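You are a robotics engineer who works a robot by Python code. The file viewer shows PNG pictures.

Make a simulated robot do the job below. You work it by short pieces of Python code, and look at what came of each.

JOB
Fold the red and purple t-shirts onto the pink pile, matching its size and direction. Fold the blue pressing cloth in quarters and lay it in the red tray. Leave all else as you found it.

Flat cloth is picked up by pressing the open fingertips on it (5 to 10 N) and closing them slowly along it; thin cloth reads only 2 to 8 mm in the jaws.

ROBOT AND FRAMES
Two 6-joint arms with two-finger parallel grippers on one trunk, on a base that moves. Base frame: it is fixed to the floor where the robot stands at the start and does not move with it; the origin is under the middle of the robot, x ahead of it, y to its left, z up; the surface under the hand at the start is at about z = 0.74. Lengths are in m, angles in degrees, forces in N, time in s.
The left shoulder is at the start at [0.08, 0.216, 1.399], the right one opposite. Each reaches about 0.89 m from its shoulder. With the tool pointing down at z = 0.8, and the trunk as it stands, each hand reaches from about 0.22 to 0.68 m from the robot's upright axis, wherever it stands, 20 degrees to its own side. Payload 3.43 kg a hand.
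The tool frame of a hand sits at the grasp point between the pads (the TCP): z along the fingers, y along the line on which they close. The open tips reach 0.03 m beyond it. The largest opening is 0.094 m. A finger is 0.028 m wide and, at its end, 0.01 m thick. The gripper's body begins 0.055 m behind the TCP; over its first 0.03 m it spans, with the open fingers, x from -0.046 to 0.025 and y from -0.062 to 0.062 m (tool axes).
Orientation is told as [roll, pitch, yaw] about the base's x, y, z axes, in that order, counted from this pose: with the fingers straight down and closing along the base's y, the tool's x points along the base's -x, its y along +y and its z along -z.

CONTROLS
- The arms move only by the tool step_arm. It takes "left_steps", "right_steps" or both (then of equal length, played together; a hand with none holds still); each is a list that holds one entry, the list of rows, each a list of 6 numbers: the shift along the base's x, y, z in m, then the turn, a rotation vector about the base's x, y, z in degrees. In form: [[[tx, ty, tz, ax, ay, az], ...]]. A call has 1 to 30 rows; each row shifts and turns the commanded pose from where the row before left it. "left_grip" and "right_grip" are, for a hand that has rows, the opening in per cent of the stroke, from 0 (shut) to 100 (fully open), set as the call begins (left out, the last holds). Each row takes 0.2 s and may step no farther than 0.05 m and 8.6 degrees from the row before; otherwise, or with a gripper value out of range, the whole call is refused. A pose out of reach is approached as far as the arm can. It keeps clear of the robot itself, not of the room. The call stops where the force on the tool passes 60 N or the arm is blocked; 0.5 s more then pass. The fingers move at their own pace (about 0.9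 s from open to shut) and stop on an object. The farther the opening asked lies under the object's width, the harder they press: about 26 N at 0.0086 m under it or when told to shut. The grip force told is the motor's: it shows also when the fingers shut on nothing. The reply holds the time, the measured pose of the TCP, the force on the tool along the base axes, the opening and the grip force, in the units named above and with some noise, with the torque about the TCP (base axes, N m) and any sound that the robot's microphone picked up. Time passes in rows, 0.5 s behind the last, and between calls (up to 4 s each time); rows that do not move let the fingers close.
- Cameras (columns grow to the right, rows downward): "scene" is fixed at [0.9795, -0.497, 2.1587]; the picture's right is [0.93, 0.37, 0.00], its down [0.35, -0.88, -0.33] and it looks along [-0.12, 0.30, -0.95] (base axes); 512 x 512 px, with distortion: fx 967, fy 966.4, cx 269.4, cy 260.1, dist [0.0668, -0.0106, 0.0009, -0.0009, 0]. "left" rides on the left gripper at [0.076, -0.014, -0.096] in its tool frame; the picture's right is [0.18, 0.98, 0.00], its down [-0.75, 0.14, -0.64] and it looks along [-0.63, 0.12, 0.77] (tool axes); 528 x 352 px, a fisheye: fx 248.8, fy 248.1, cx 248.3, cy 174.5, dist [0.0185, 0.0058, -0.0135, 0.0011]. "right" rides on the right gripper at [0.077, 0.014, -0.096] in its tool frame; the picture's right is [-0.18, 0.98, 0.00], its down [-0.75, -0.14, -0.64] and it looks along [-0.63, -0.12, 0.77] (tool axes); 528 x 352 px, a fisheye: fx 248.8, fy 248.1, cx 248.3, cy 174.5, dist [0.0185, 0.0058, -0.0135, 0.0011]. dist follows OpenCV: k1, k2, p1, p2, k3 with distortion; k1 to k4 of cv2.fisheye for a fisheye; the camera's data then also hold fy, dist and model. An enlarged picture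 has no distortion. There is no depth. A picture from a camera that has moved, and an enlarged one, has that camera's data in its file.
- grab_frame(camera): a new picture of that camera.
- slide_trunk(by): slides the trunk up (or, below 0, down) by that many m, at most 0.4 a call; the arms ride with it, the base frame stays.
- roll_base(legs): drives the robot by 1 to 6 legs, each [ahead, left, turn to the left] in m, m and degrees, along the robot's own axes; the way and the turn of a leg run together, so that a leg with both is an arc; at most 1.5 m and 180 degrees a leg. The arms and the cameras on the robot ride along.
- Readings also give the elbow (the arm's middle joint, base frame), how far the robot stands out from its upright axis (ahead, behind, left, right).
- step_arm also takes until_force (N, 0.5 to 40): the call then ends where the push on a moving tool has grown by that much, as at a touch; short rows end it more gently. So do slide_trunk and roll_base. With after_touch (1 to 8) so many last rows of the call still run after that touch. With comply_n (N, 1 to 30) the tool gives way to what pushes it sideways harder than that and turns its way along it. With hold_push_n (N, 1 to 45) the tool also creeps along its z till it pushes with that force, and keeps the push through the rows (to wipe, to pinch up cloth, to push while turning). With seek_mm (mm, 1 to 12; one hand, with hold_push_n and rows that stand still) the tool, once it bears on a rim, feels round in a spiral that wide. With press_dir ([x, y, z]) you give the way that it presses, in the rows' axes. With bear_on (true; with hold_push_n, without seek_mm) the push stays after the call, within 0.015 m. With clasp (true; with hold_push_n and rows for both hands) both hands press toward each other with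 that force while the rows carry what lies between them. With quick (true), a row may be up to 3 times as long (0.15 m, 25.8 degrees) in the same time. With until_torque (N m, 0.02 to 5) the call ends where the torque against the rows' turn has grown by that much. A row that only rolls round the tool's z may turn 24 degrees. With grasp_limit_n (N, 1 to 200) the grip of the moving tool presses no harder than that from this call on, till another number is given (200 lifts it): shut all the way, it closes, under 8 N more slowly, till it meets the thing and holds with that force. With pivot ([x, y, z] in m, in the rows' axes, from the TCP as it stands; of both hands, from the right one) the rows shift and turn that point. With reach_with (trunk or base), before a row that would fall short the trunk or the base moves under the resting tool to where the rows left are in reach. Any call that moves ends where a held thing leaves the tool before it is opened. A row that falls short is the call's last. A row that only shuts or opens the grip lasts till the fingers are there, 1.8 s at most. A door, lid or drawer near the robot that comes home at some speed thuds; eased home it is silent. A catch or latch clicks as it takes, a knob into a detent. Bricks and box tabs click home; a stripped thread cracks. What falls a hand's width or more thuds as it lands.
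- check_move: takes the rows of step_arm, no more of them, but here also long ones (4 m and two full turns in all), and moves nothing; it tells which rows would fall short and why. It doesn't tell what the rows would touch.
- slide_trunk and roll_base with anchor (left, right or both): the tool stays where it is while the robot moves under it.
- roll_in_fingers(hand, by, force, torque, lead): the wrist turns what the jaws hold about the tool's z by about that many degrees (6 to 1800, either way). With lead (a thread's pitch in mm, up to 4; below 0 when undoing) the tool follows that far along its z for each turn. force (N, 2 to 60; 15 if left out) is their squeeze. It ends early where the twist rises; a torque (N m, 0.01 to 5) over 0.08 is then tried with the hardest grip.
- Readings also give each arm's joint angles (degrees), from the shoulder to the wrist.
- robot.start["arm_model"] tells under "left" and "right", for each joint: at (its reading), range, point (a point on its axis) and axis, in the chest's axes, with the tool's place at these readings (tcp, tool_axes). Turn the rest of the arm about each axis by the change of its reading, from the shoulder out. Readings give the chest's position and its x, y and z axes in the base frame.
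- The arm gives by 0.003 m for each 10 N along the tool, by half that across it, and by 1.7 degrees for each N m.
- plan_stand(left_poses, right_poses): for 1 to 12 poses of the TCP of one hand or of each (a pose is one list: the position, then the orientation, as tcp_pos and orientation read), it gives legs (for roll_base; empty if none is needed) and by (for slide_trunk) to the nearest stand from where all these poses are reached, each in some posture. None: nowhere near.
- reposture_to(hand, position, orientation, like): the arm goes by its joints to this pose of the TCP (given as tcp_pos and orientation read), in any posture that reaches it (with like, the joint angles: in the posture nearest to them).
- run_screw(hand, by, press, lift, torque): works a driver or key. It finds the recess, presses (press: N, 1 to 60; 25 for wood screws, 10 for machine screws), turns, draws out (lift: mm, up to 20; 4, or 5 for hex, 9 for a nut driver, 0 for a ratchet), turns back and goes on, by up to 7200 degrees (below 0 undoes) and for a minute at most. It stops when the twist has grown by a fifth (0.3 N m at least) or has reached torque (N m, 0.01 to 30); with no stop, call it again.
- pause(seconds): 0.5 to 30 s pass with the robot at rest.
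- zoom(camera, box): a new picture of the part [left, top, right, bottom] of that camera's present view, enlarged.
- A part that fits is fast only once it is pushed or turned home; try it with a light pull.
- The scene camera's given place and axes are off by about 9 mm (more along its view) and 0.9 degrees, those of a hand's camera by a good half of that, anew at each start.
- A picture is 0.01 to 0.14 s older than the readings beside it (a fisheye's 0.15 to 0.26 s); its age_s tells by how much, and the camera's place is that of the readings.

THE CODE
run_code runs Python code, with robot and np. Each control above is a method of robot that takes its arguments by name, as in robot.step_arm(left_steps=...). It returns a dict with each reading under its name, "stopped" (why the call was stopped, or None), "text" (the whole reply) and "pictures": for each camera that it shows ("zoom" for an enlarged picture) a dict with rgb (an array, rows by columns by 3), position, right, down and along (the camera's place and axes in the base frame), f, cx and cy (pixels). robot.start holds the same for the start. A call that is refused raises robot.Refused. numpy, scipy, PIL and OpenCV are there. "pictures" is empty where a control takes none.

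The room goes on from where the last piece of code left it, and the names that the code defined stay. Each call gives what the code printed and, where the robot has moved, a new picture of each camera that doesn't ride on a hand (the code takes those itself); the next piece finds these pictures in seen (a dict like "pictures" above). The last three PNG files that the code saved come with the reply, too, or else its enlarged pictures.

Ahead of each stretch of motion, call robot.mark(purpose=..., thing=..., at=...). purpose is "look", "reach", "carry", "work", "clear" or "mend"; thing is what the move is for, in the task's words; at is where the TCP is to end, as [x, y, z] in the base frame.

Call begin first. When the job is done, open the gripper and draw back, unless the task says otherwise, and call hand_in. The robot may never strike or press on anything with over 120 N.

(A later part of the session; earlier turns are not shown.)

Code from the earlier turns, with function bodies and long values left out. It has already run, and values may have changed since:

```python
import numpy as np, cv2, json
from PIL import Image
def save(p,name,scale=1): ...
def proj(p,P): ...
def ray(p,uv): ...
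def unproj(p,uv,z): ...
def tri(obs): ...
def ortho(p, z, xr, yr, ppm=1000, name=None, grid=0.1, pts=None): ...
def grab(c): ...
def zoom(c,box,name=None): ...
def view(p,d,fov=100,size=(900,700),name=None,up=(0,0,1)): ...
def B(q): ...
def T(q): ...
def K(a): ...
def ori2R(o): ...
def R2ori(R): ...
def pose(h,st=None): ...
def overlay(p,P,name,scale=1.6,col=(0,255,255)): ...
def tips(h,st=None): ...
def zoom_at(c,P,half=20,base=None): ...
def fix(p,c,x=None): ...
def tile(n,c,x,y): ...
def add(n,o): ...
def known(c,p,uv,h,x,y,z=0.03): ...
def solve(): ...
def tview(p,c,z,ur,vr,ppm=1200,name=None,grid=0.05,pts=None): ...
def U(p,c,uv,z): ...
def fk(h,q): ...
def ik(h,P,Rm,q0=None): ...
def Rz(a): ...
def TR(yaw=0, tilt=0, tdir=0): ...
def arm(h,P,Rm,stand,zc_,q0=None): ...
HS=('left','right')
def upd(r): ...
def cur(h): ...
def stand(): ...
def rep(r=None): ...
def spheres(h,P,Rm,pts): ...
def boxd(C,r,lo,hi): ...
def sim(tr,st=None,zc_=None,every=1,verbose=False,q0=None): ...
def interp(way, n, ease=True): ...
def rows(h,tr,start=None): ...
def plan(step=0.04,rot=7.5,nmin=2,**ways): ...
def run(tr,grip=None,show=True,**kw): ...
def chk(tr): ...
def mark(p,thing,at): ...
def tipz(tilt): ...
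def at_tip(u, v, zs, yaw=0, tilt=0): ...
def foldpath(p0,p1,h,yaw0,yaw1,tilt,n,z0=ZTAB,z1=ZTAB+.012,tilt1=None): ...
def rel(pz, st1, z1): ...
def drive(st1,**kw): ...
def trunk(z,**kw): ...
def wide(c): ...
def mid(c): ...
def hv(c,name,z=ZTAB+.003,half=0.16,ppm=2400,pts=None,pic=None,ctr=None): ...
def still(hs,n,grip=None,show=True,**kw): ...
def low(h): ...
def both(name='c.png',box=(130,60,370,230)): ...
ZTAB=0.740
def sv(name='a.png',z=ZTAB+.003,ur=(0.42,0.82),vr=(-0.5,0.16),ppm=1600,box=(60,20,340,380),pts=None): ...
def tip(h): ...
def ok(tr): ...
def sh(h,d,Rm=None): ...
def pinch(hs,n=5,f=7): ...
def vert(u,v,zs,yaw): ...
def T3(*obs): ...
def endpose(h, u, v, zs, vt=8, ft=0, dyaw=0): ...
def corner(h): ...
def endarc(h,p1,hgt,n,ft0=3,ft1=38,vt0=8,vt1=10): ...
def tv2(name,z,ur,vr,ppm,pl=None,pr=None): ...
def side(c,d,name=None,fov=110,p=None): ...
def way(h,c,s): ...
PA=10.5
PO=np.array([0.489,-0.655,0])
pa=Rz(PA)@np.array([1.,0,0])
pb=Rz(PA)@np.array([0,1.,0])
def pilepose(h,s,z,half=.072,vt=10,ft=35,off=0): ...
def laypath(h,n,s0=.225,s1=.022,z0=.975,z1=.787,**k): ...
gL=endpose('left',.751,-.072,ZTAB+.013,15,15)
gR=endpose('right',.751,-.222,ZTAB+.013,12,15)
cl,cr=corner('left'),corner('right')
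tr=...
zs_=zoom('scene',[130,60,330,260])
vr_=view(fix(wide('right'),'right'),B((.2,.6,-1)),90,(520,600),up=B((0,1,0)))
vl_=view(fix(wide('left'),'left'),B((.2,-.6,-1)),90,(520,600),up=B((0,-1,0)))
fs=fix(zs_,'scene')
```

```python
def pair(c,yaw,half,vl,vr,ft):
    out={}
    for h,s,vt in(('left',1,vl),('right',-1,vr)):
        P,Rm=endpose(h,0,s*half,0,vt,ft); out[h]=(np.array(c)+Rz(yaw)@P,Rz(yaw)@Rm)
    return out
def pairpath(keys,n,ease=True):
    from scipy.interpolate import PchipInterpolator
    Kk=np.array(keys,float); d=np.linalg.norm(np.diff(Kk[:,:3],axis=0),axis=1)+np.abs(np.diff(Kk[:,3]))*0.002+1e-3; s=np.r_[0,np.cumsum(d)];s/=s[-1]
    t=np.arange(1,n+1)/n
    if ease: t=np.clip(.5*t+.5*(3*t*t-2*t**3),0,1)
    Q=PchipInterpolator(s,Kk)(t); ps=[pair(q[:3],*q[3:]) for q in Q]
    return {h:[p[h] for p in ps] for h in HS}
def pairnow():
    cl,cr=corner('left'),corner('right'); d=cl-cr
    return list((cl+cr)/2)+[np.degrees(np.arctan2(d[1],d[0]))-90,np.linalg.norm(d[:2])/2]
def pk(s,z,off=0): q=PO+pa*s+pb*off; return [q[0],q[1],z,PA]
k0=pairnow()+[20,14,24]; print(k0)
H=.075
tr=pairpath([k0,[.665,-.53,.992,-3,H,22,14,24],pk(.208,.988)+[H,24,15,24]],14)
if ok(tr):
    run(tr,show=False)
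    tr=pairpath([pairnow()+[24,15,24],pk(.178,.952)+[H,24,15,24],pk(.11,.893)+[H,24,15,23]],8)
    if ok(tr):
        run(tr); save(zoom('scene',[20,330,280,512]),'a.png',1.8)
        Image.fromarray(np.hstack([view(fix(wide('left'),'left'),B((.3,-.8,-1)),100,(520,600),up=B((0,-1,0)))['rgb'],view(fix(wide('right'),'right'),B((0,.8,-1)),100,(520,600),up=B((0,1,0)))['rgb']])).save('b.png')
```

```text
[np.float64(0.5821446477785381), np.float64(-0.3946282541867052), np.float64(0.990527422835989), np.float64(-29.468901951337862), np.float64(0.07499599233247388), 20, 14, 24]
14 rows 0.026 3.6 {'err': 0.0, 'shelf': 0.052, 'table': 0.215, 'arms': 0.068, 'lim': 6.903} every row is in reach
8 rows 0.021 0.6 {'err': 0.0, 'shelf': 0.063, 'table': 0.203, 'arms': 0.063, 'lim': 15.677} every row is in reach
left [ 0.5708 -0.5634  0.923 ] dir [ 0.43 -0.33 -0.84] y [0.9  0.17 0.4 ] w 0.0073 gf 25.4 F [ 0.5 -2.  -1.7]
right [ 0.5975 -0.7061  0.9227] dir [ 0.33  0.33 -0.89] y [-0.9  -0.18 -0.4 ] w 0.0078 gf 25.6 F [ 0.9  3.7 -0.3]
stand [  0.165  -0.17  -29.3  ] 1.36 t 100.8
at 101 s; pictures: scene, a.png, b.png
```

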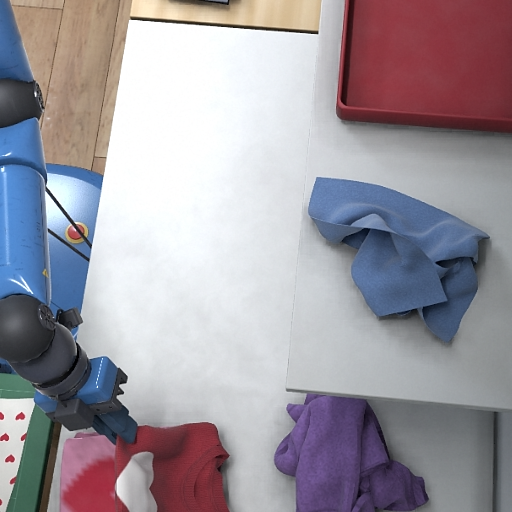

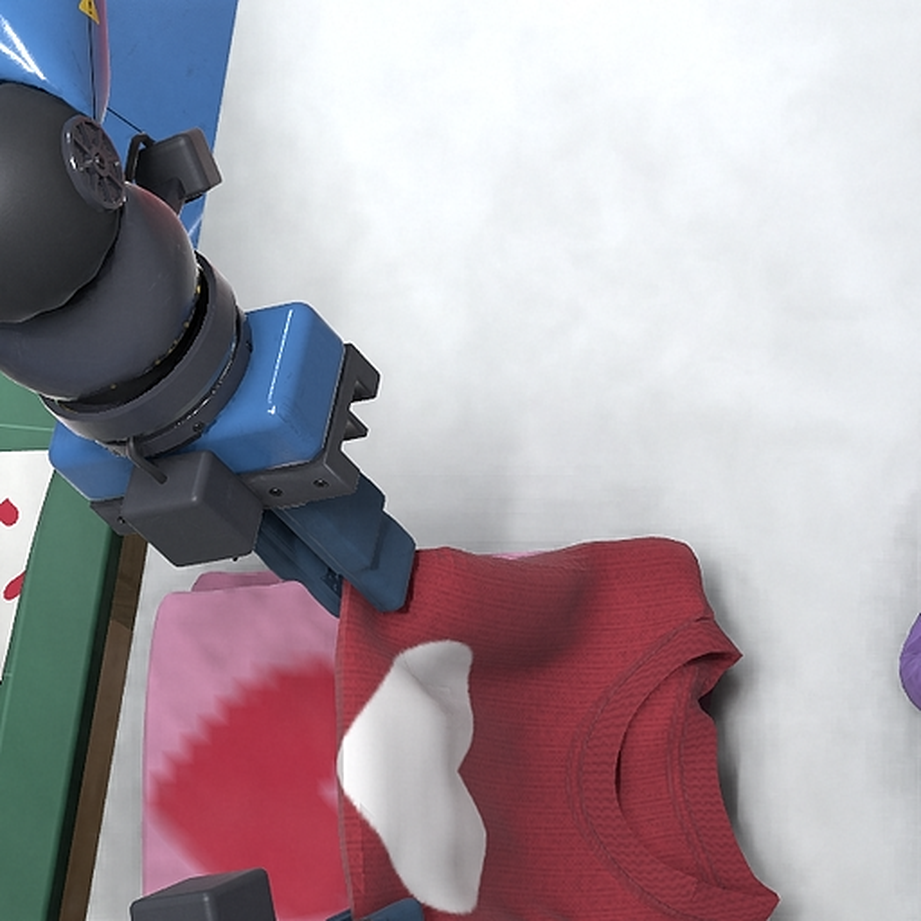

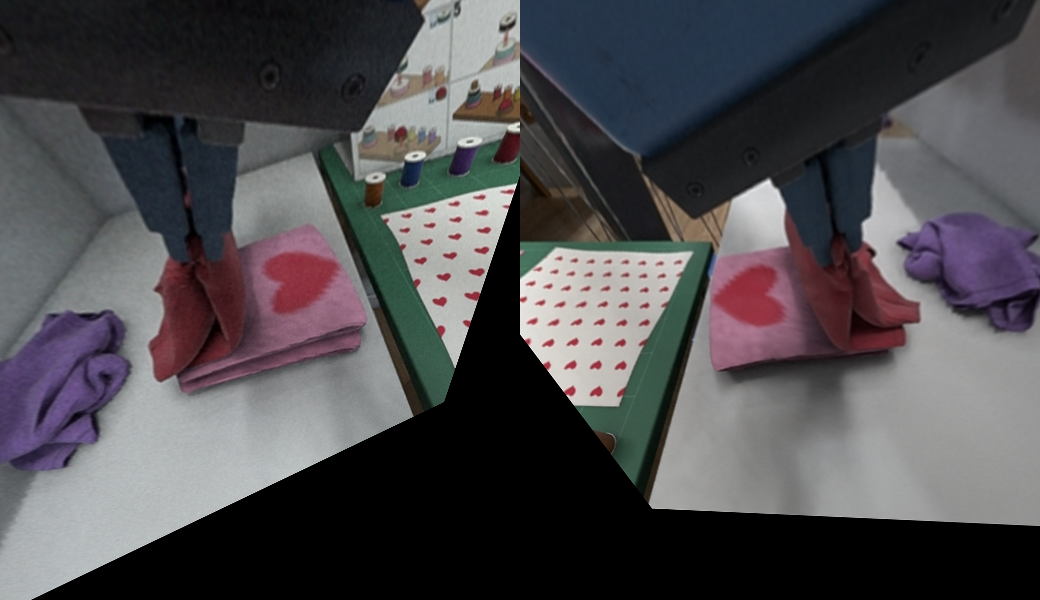

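```python
tr=pairpath([pairnow()+[24,15,23],pk(.05,.835)+[H,24,15,22],pk(.018,.79)+[H,24,15,22]],9)
if ok(tr):
    run(tr)
    Image.fromarray(np.hstack([view(fix(wide('left'),'left'),B((.4,-1,-1)),110,(620,500))['rgb'],view(fix(wide('right'),'right'),B((.1,1,-1)),110,(620,500))['rgb']])).save('b.png')
    p=sv('a.png',z=.79,ur=(.42,.8),vr=(-.75,-.45),ppm=2400,box=(20,370,280,512))
```

```text
9 rows 0.019 0.8 {'err': 0.0, 'shelf': 0.19, 'table': 0.097, 'arms': 0.037, 'lim': 15.806} every row is in reach
left [ 0.4804 -0.5805  0.8213] dir [ 0.41 -0.34 -0.84] y [0.91 0.17 0.38] w 0.0073 gf 25.4 F [ 0.7 -1.2  1.2]
right [ 0.5073 -0.723   0.8228] dir [ 0.31  0.31 -0.9 ] y [-0.91 -0.17 -0.38] w 0.0082 gf 26.1 F [2.  1.4 6.4]
stand [  0.165  -0.169 -29.2  ] 1.36 t 103.3
at 103 s; pictures: scene, b.png, a.png
```

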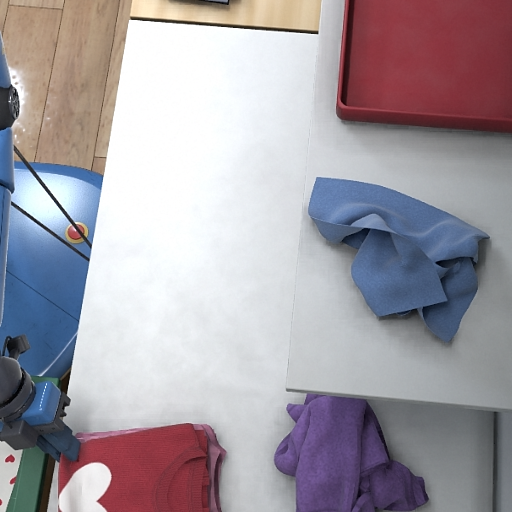

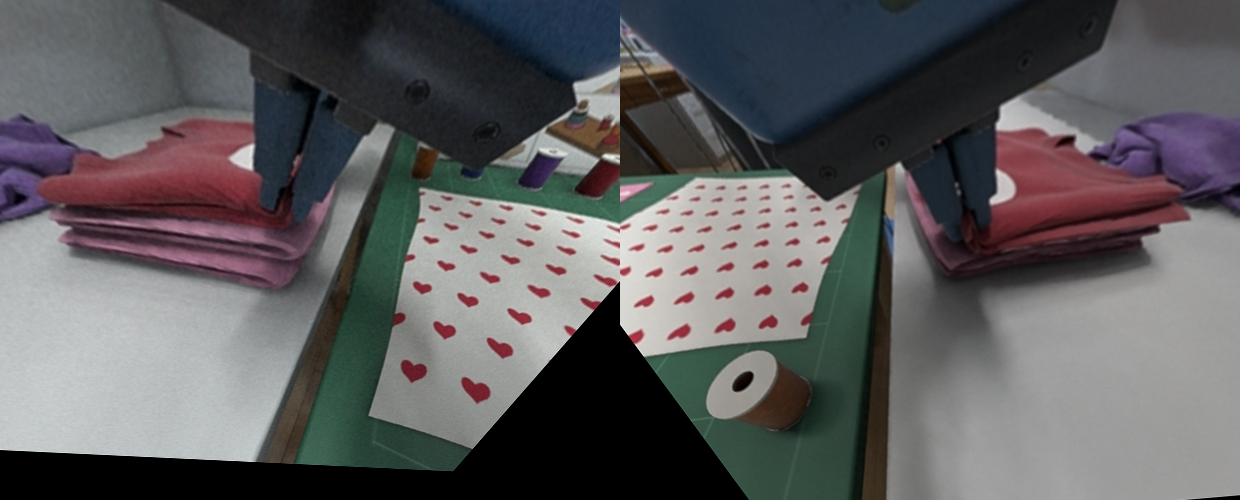

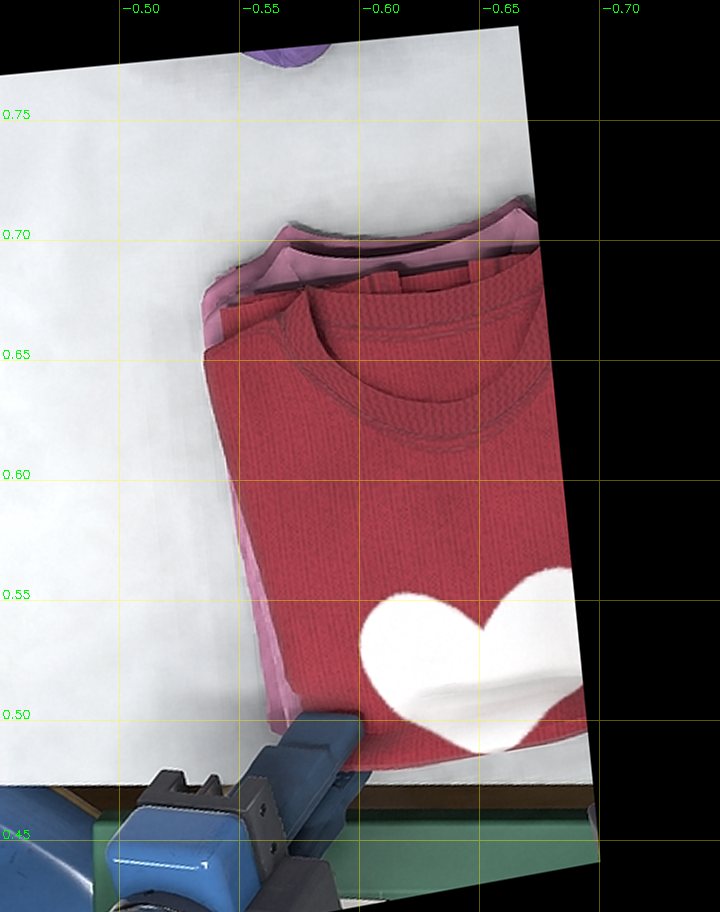

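```python
mark('clear','red t-shirt',cur('left')[0]+np.array([0,.05,.08]))
run({h:[sh(h,pa*.003+np.array([0,0,.003])),sh(h,pa*.005+np.array([0,0,.005])),sh(h,pa*.005+np.array([0,0,.007])),sh(h,pa*.004+np.array([0,0,.014])),sh(h,pa*.0+np.array([0,0,.032])),sh(h,np.array([-.003,.005,.06])),sh(h,np.array([.0,.02,.09]))] for h in HS},grip=38)
Image.fromarray(np.hstack([view(fix(wide('left'),'left'),B((.4,-1,-1.3)),100,(620,500))['rgb'],view(fix(wide('right'),'right'),B((.3,.6,-1.3)),100,(620,500),up=B((0,1,1)))['rgb']])).save('b.png')
p=sv('a.png',z=.80,ur=(.42,1.05),vr=(-.75,-.42),ppm=1600,box=(20,370,450,512))
```

```text
left [ 0.4806 -0.5601  0.9104] dir [ 0.41 -0.34 -0.85] y [0.91 0.17 0.37] w 0.0355 gf 0.0 F [ 0.5 -1.3 -1.2]
right [ 0.5068 -0.7029  0.9095] dir [ 0.31  0.32 -0.9 ] y [-0.91 -0.16 -0.37] w 0.0361 gf 0.0 F [1.1 0.9 0.2]
stand [  0.165  -0.171 -29.3  ] 1.36 t 105.2
at 105 s; pictures: scene, b.png, a.png
```

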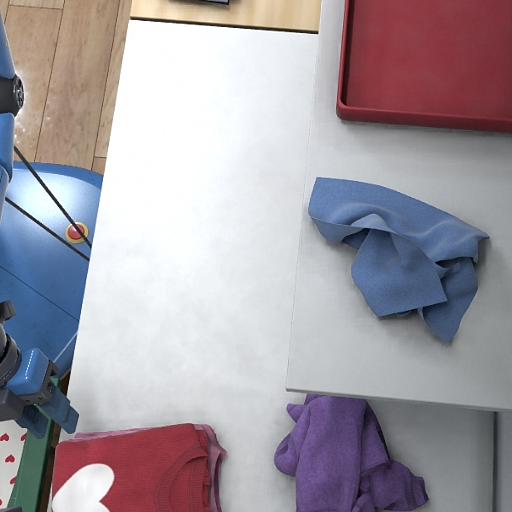

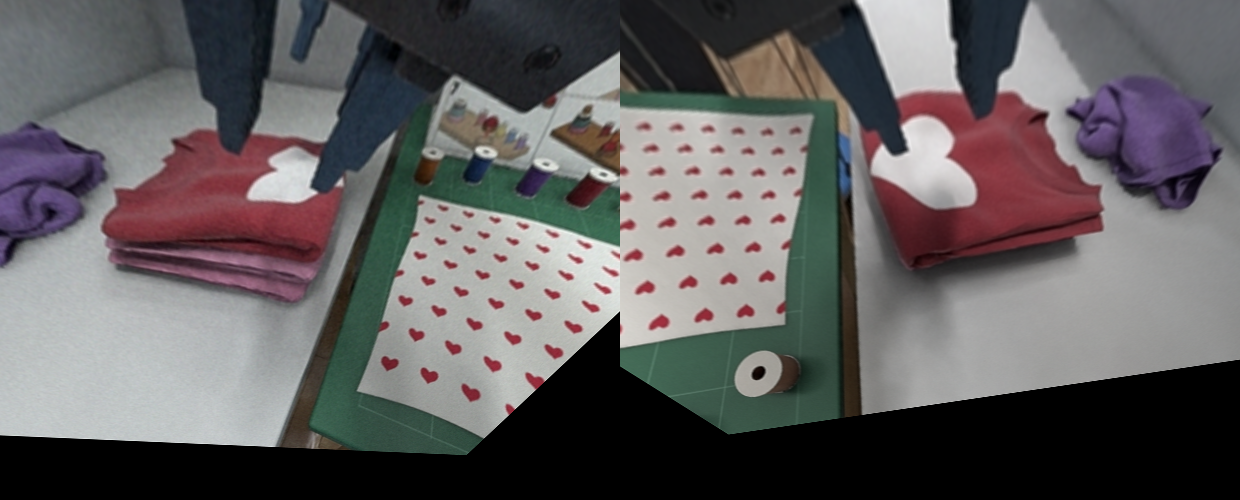

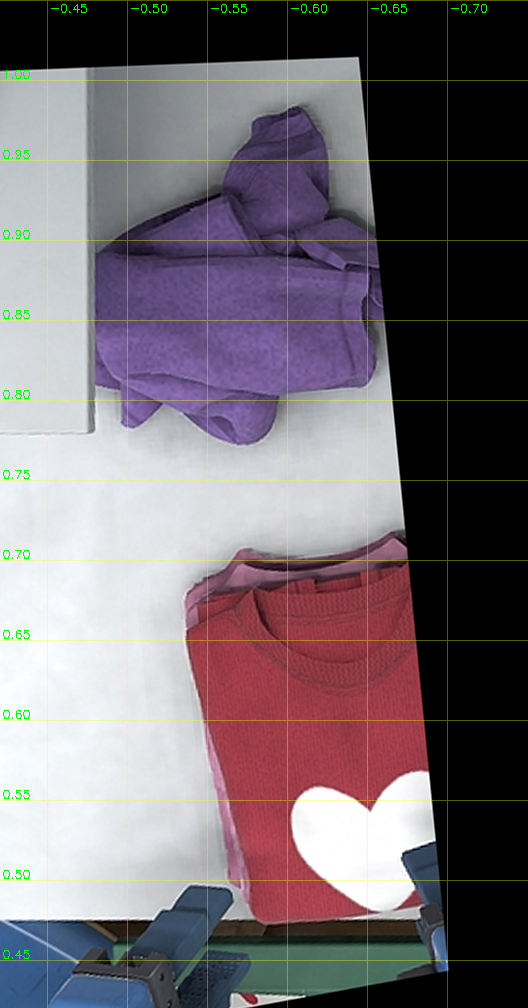

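```python
Pc=B((.86,-.59,.77))
for c in HS:
    p=grab(c); print(c,proj(fix(p,c),Pc))
zp=zoom('scene',[268,385,435,512]); save(zp,'a.png',2)
def look(c,P,half=45,name=None,scale=1.8):
    p=grab(c); uv=proj(p,B(P)); H_,W_=p['rgb'].shape[:2]
    box=[int(max(0,uv[0]-half)),int(max(0,uv[1]-half)),int(min(W_,uv[0]+half)),int(min(H_,uv[1]+half))]
    z=zoom(c,box)
    if name: save(z,name,scale)
    return z
zpr=look('right',(.86,-.59,.77),60,'b.png'); zpl=look('left',(.86,-.59,.77),70,'c.png')
```

```text
left [411.27401527  86.85687039]
right [79.22179661 92.58016515]
at 105 s; pictures: a.png, b.png, c.png
```

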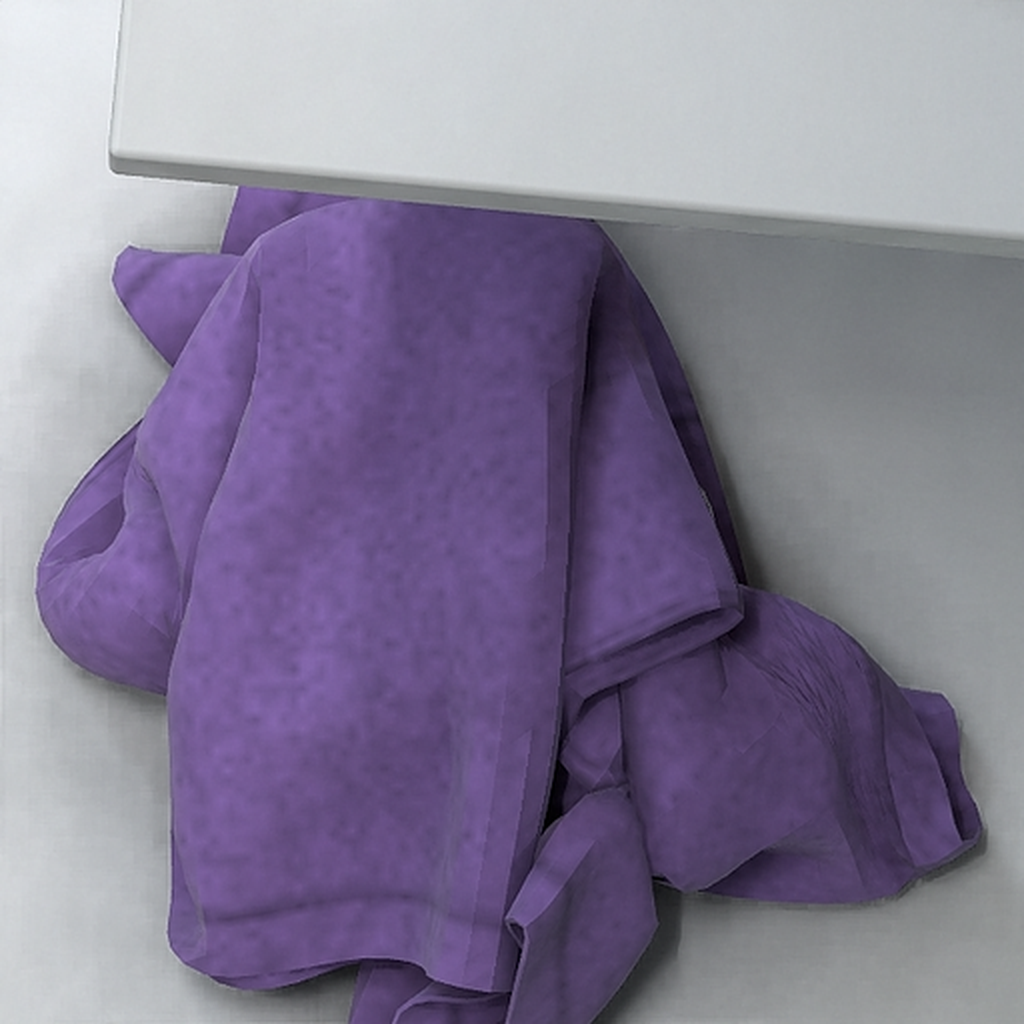

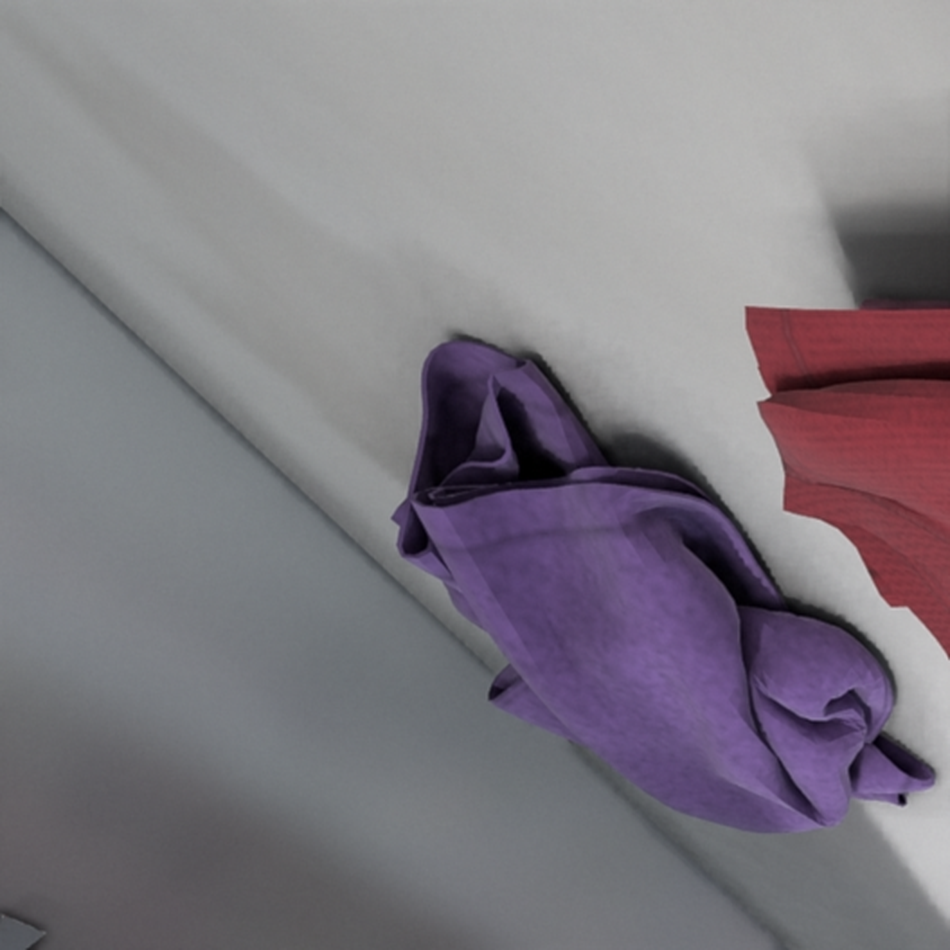

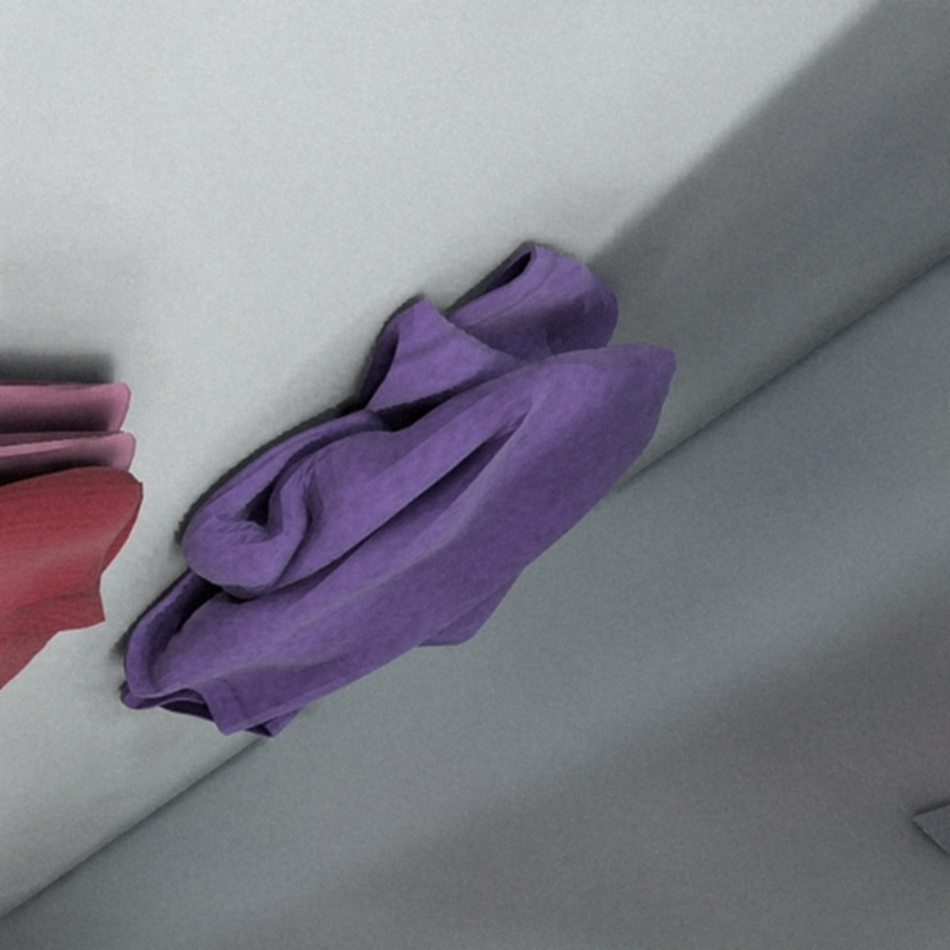

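```python
hov=at_tip(.83,-.685,.875,10,25)
mark('reach','purple t-shirt',hov[0])
print(sim({'right':[cur('right')],'left':[rel(cur('left'),stand()[0],1.36)]}))
drive((0.195,-0.16,0),anchor='right')
tr=plan(step=.04,right=[at_tip(.68,-.70,.93,50,22),(hov[0]+np.array([0,0,.06]),hov[1])],left=[at_tip(.60,-.20,.93,-50,25),at_tip(.56,-.06,.93,-20,25)])
if ok(tr):
    run(tr,show=False); trunk(1.30)
    zpr=look('right',(.86,-.62,.78),95,'a.png',2); save(wide('right'),'b.png',1.8)
```

```text
{'err': 0.0, 'shelf': 0.267, 'table': 0.187, 'arms': 0.043, 'lim': 7.682}
left [ 0.5994 -0.4447  0.9108] dir [ 0.49 -0.21 -0.85] y [0.82 0.43 0.37] w 0.0355 gf 0.1 F [ 0.3 -0.5 -1.6]
right [ 0.5062 -0.7033  0.9099] dir [ 0.31  0.32 -0.9 ] y [-0.91 -0.16 -0.37] w 0.0361 gf 0.1 F [ 2.   0.4 -1.1]
stand [  0.183  -0.166 -12.2  ] 1.36 t 108.3
  > cut short: leg 1
17 rows 0.028 7.1 {'err': 0.0, 'shelf': 0.09, 'table': 0.196, 'arms': 0.133, 'lim': 0.793} every row is in reach
left [ 0.5608 -0.0598  0.9034] dir [ 0.39 -0.15 -0.91] y [ 0.35  0.94 -0.  ] w 0.0355 gf 0.2 F [ 1.6  0.3 -0.7]
right [ 0.8299 -0.6849  0.9086] dir [ 0.41  0.08 -0.91] y [-0.18  0.98  0.  ] w 0.0361 gf 0.1 F [0.7 0.2 0.5]
stand [  0.183  -0.166 -12.2  ] 1.3 t 113.6
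at 114 s; pictures: scene, a.png, b.png
```

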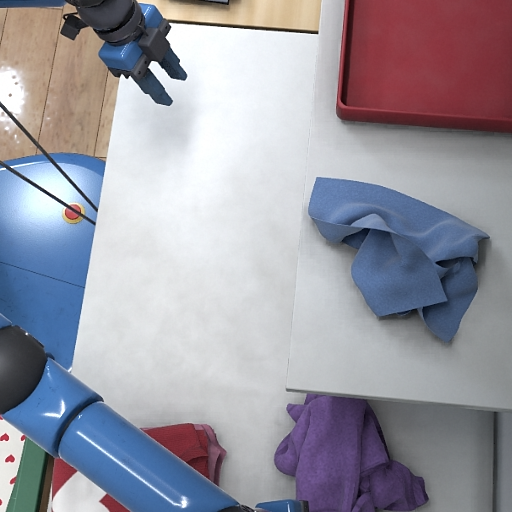

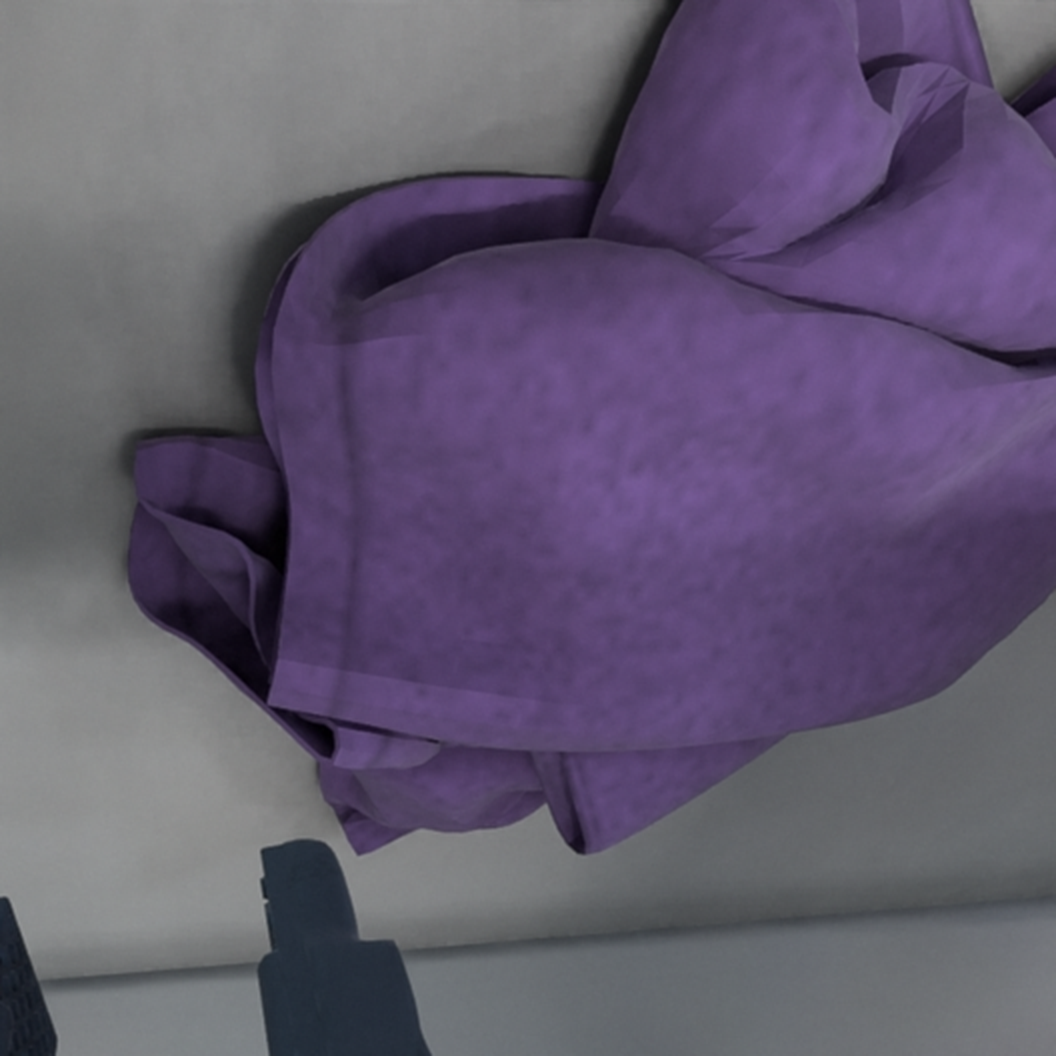

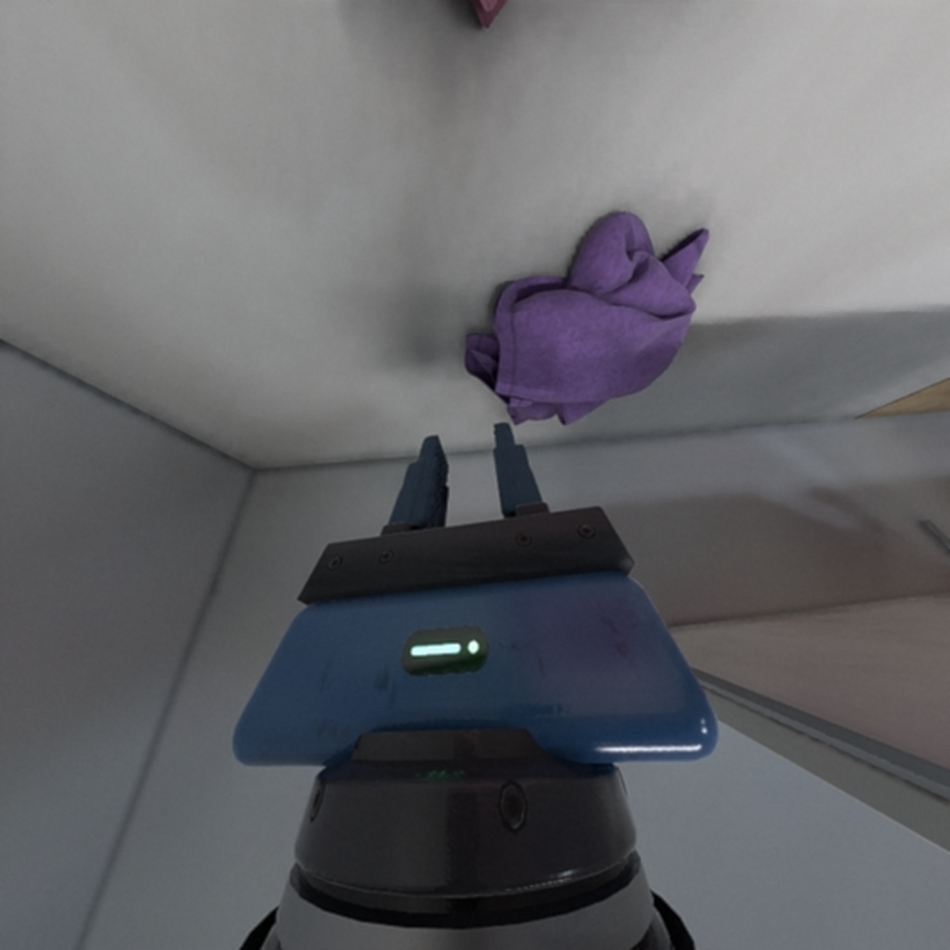

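```python
def enh(p,name,scale=2,g=0.7):
    a=p['rgb'].astype(np.float32)/255; lo,hi=np.percentile(a,1),np.percentile(a,80)
    a=np.clip((a-lo)/(hi-lo),0,1)**g
    im=cv2.resize((a*255).astype(np.uint8),None,fx=scale,fy=scale,interpolation=cv2.INTER_CUBIC); Image.fromarray(im).save(name)
def subzoom(c,zp_,x0,y0,x1,y1,scale):
    p=grab(c); uv=[proj(p,zp_['position']+ray(zp_,(x/scale,y/scale))) for x,y in((x0,y0),(x1,y0),(x0,y1),(x1,y1))]; uv=np.array(uv)
    return zoom(c,[int(uv[:,0].min()),int(uv[:,1].min()),int(uv[:,0].max()),int(uv[:,1].max())])
za=subzoom('right',zpr,110,400,520,870,2); enh(za,'a.png')
zs_=zoom('scene',[320,455,395,512]); enh(zs_,'b.png')
zs2_=zoom('scene',[345,440,432,512]); enh(zs2_,'c.png')
```

```text
at 114 s; pictures: a.png, b.png, c.png
```

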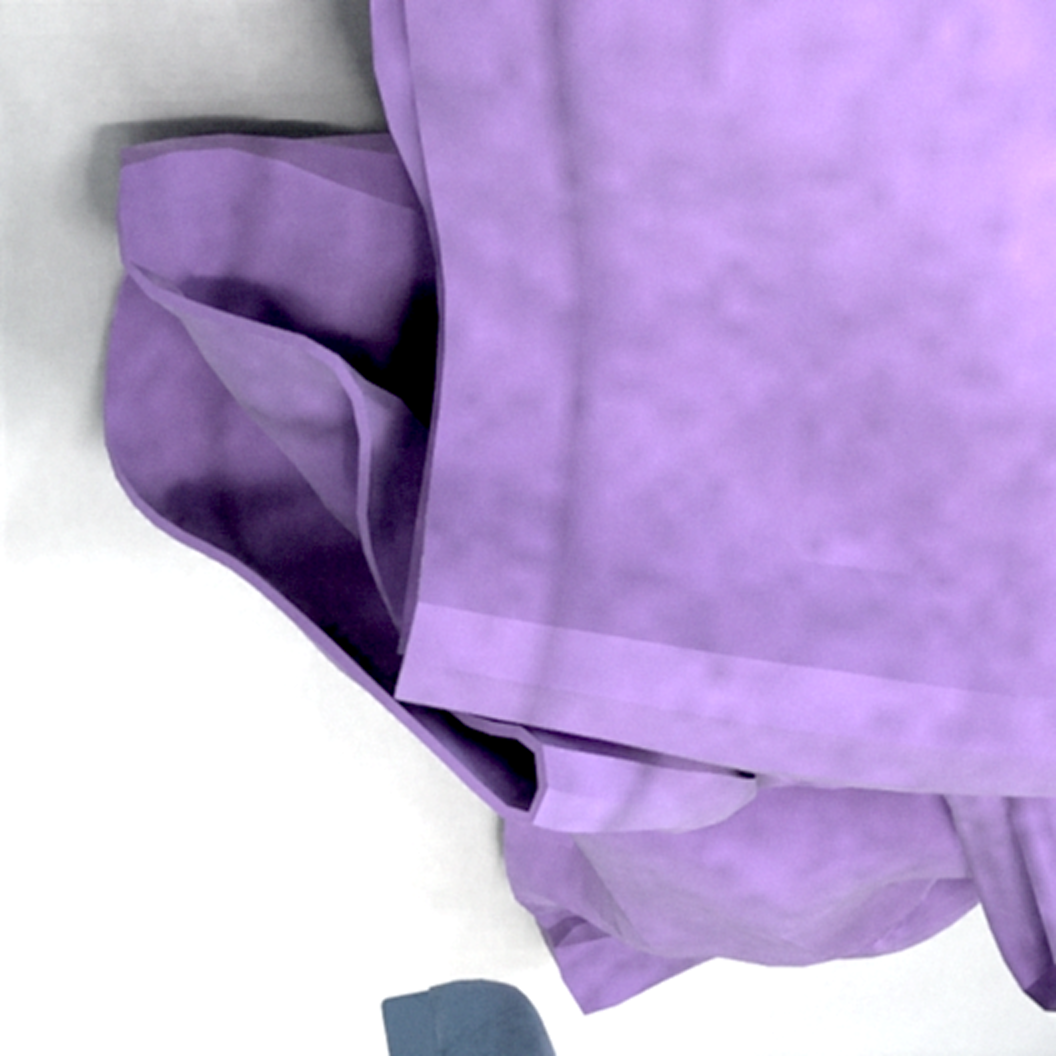

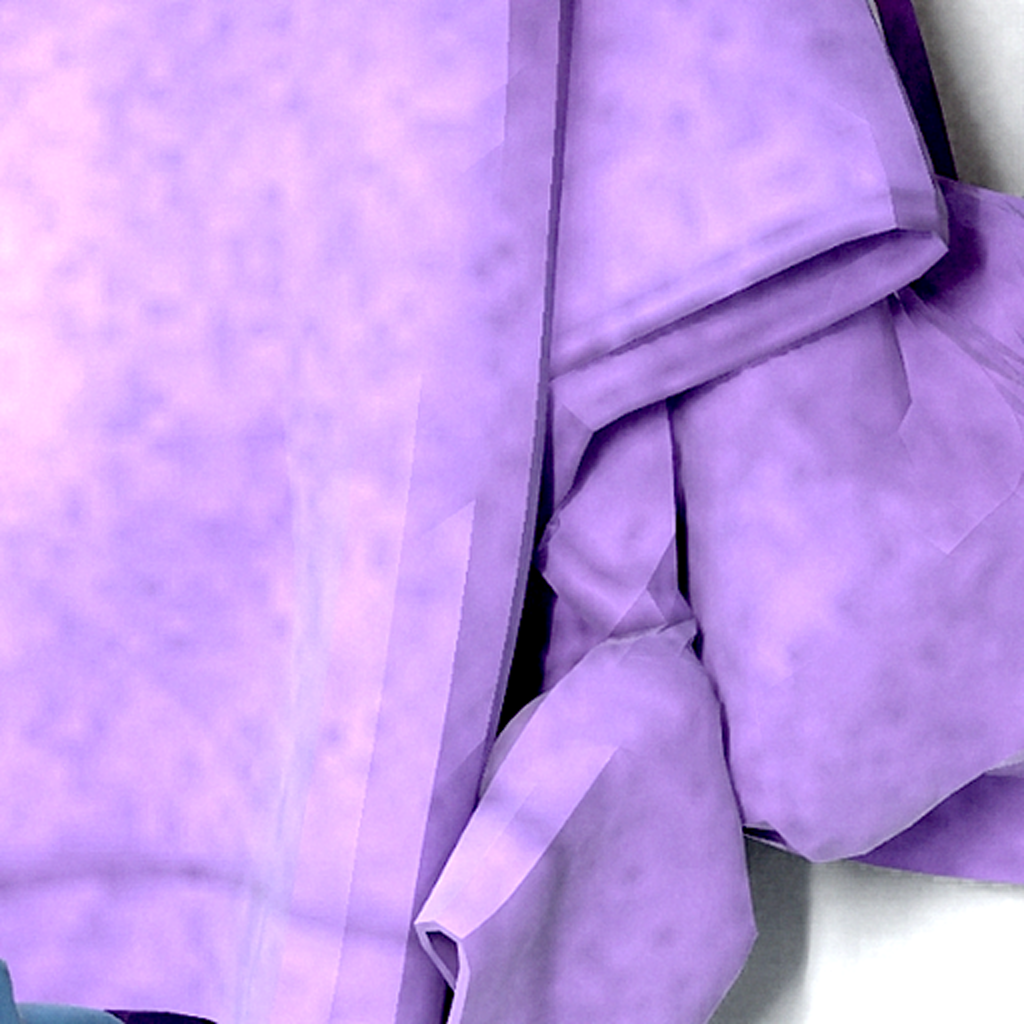

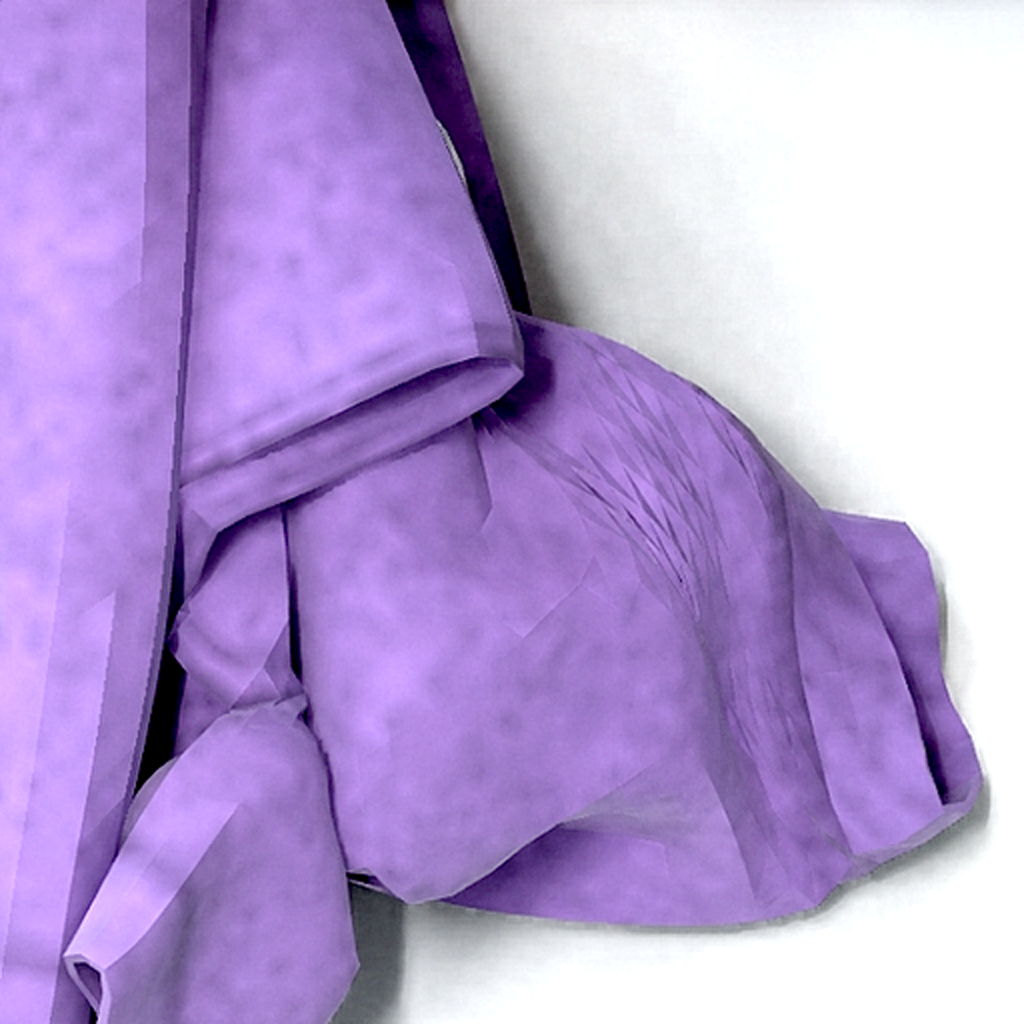

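```python
zs3=zoom('scene',[300,462,375,512]); enh(zs3,'b.png')
def epi(pa_,ca,uv,pb_,cb,zs=(0.74,0.76,0.78,0.80,0.82),s=2):
    return [(z,(proj(fix(pb_,cb),unproj(fix(pa_,ca),uv,z))*s).round(0).tolist()) for z in zs]
print('corner',epi(za,'right',(199,349),zp,'scene'))
print('loop',epi(za,'right',(270,374),zp,'scene'))
print('hem near',epi(zpr,'right',(135,165),zp,'scene'))
print('band at edge',epi(za,'right',(267,360),zp,'scene'))
print('cuff inner',epi(za,'right',(172,181),zp,'scene'))
save(zp,'a.png',2)
zl_=look('left',(.86,-.62,.78),40,'c.png')
```

```text
corner [(0.74, [715.0, 970.0]), (0.76, [635.0, 976.0]), (0.78, [552.0, 982.0]), (0.8, [467.0, 988.0]), (0.82, [379.0, 995.0])]
loop [(0.74, [771.0, 876.0]), (0.76, [687.0, 889.0]), (0.78, [600.0, 902.0]), (0.8, [511.0, 916.0]), (0.82, [418.0, 931.0])]
hem near [(0.74, [271.0, 966.0]), (0.76, [224.0, 972.0]), (0.78, [177.0, 978.0]), (0.8, [127.0, 985.0]), (0.82, [76.0, 992.0])]
band at edge [(0.74, [747.0, 881.0]), (0.76, [664.0, 894.0]), (0.78, [579.0, 907.0]), (0.8, [491.0, 920.0]), (0.82, [401.0, 934.0])]
cuff inner [(0.74, [480.0, 997.0]), (0.76, [418.0, 1001.0]), (0.78, [353.0, 1005.0]), (0.8, [287.0, 1010.0]), (0.82, [218.0, 1014.0])]
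at 114 s; pictures: b.png, a.png, c.png
```

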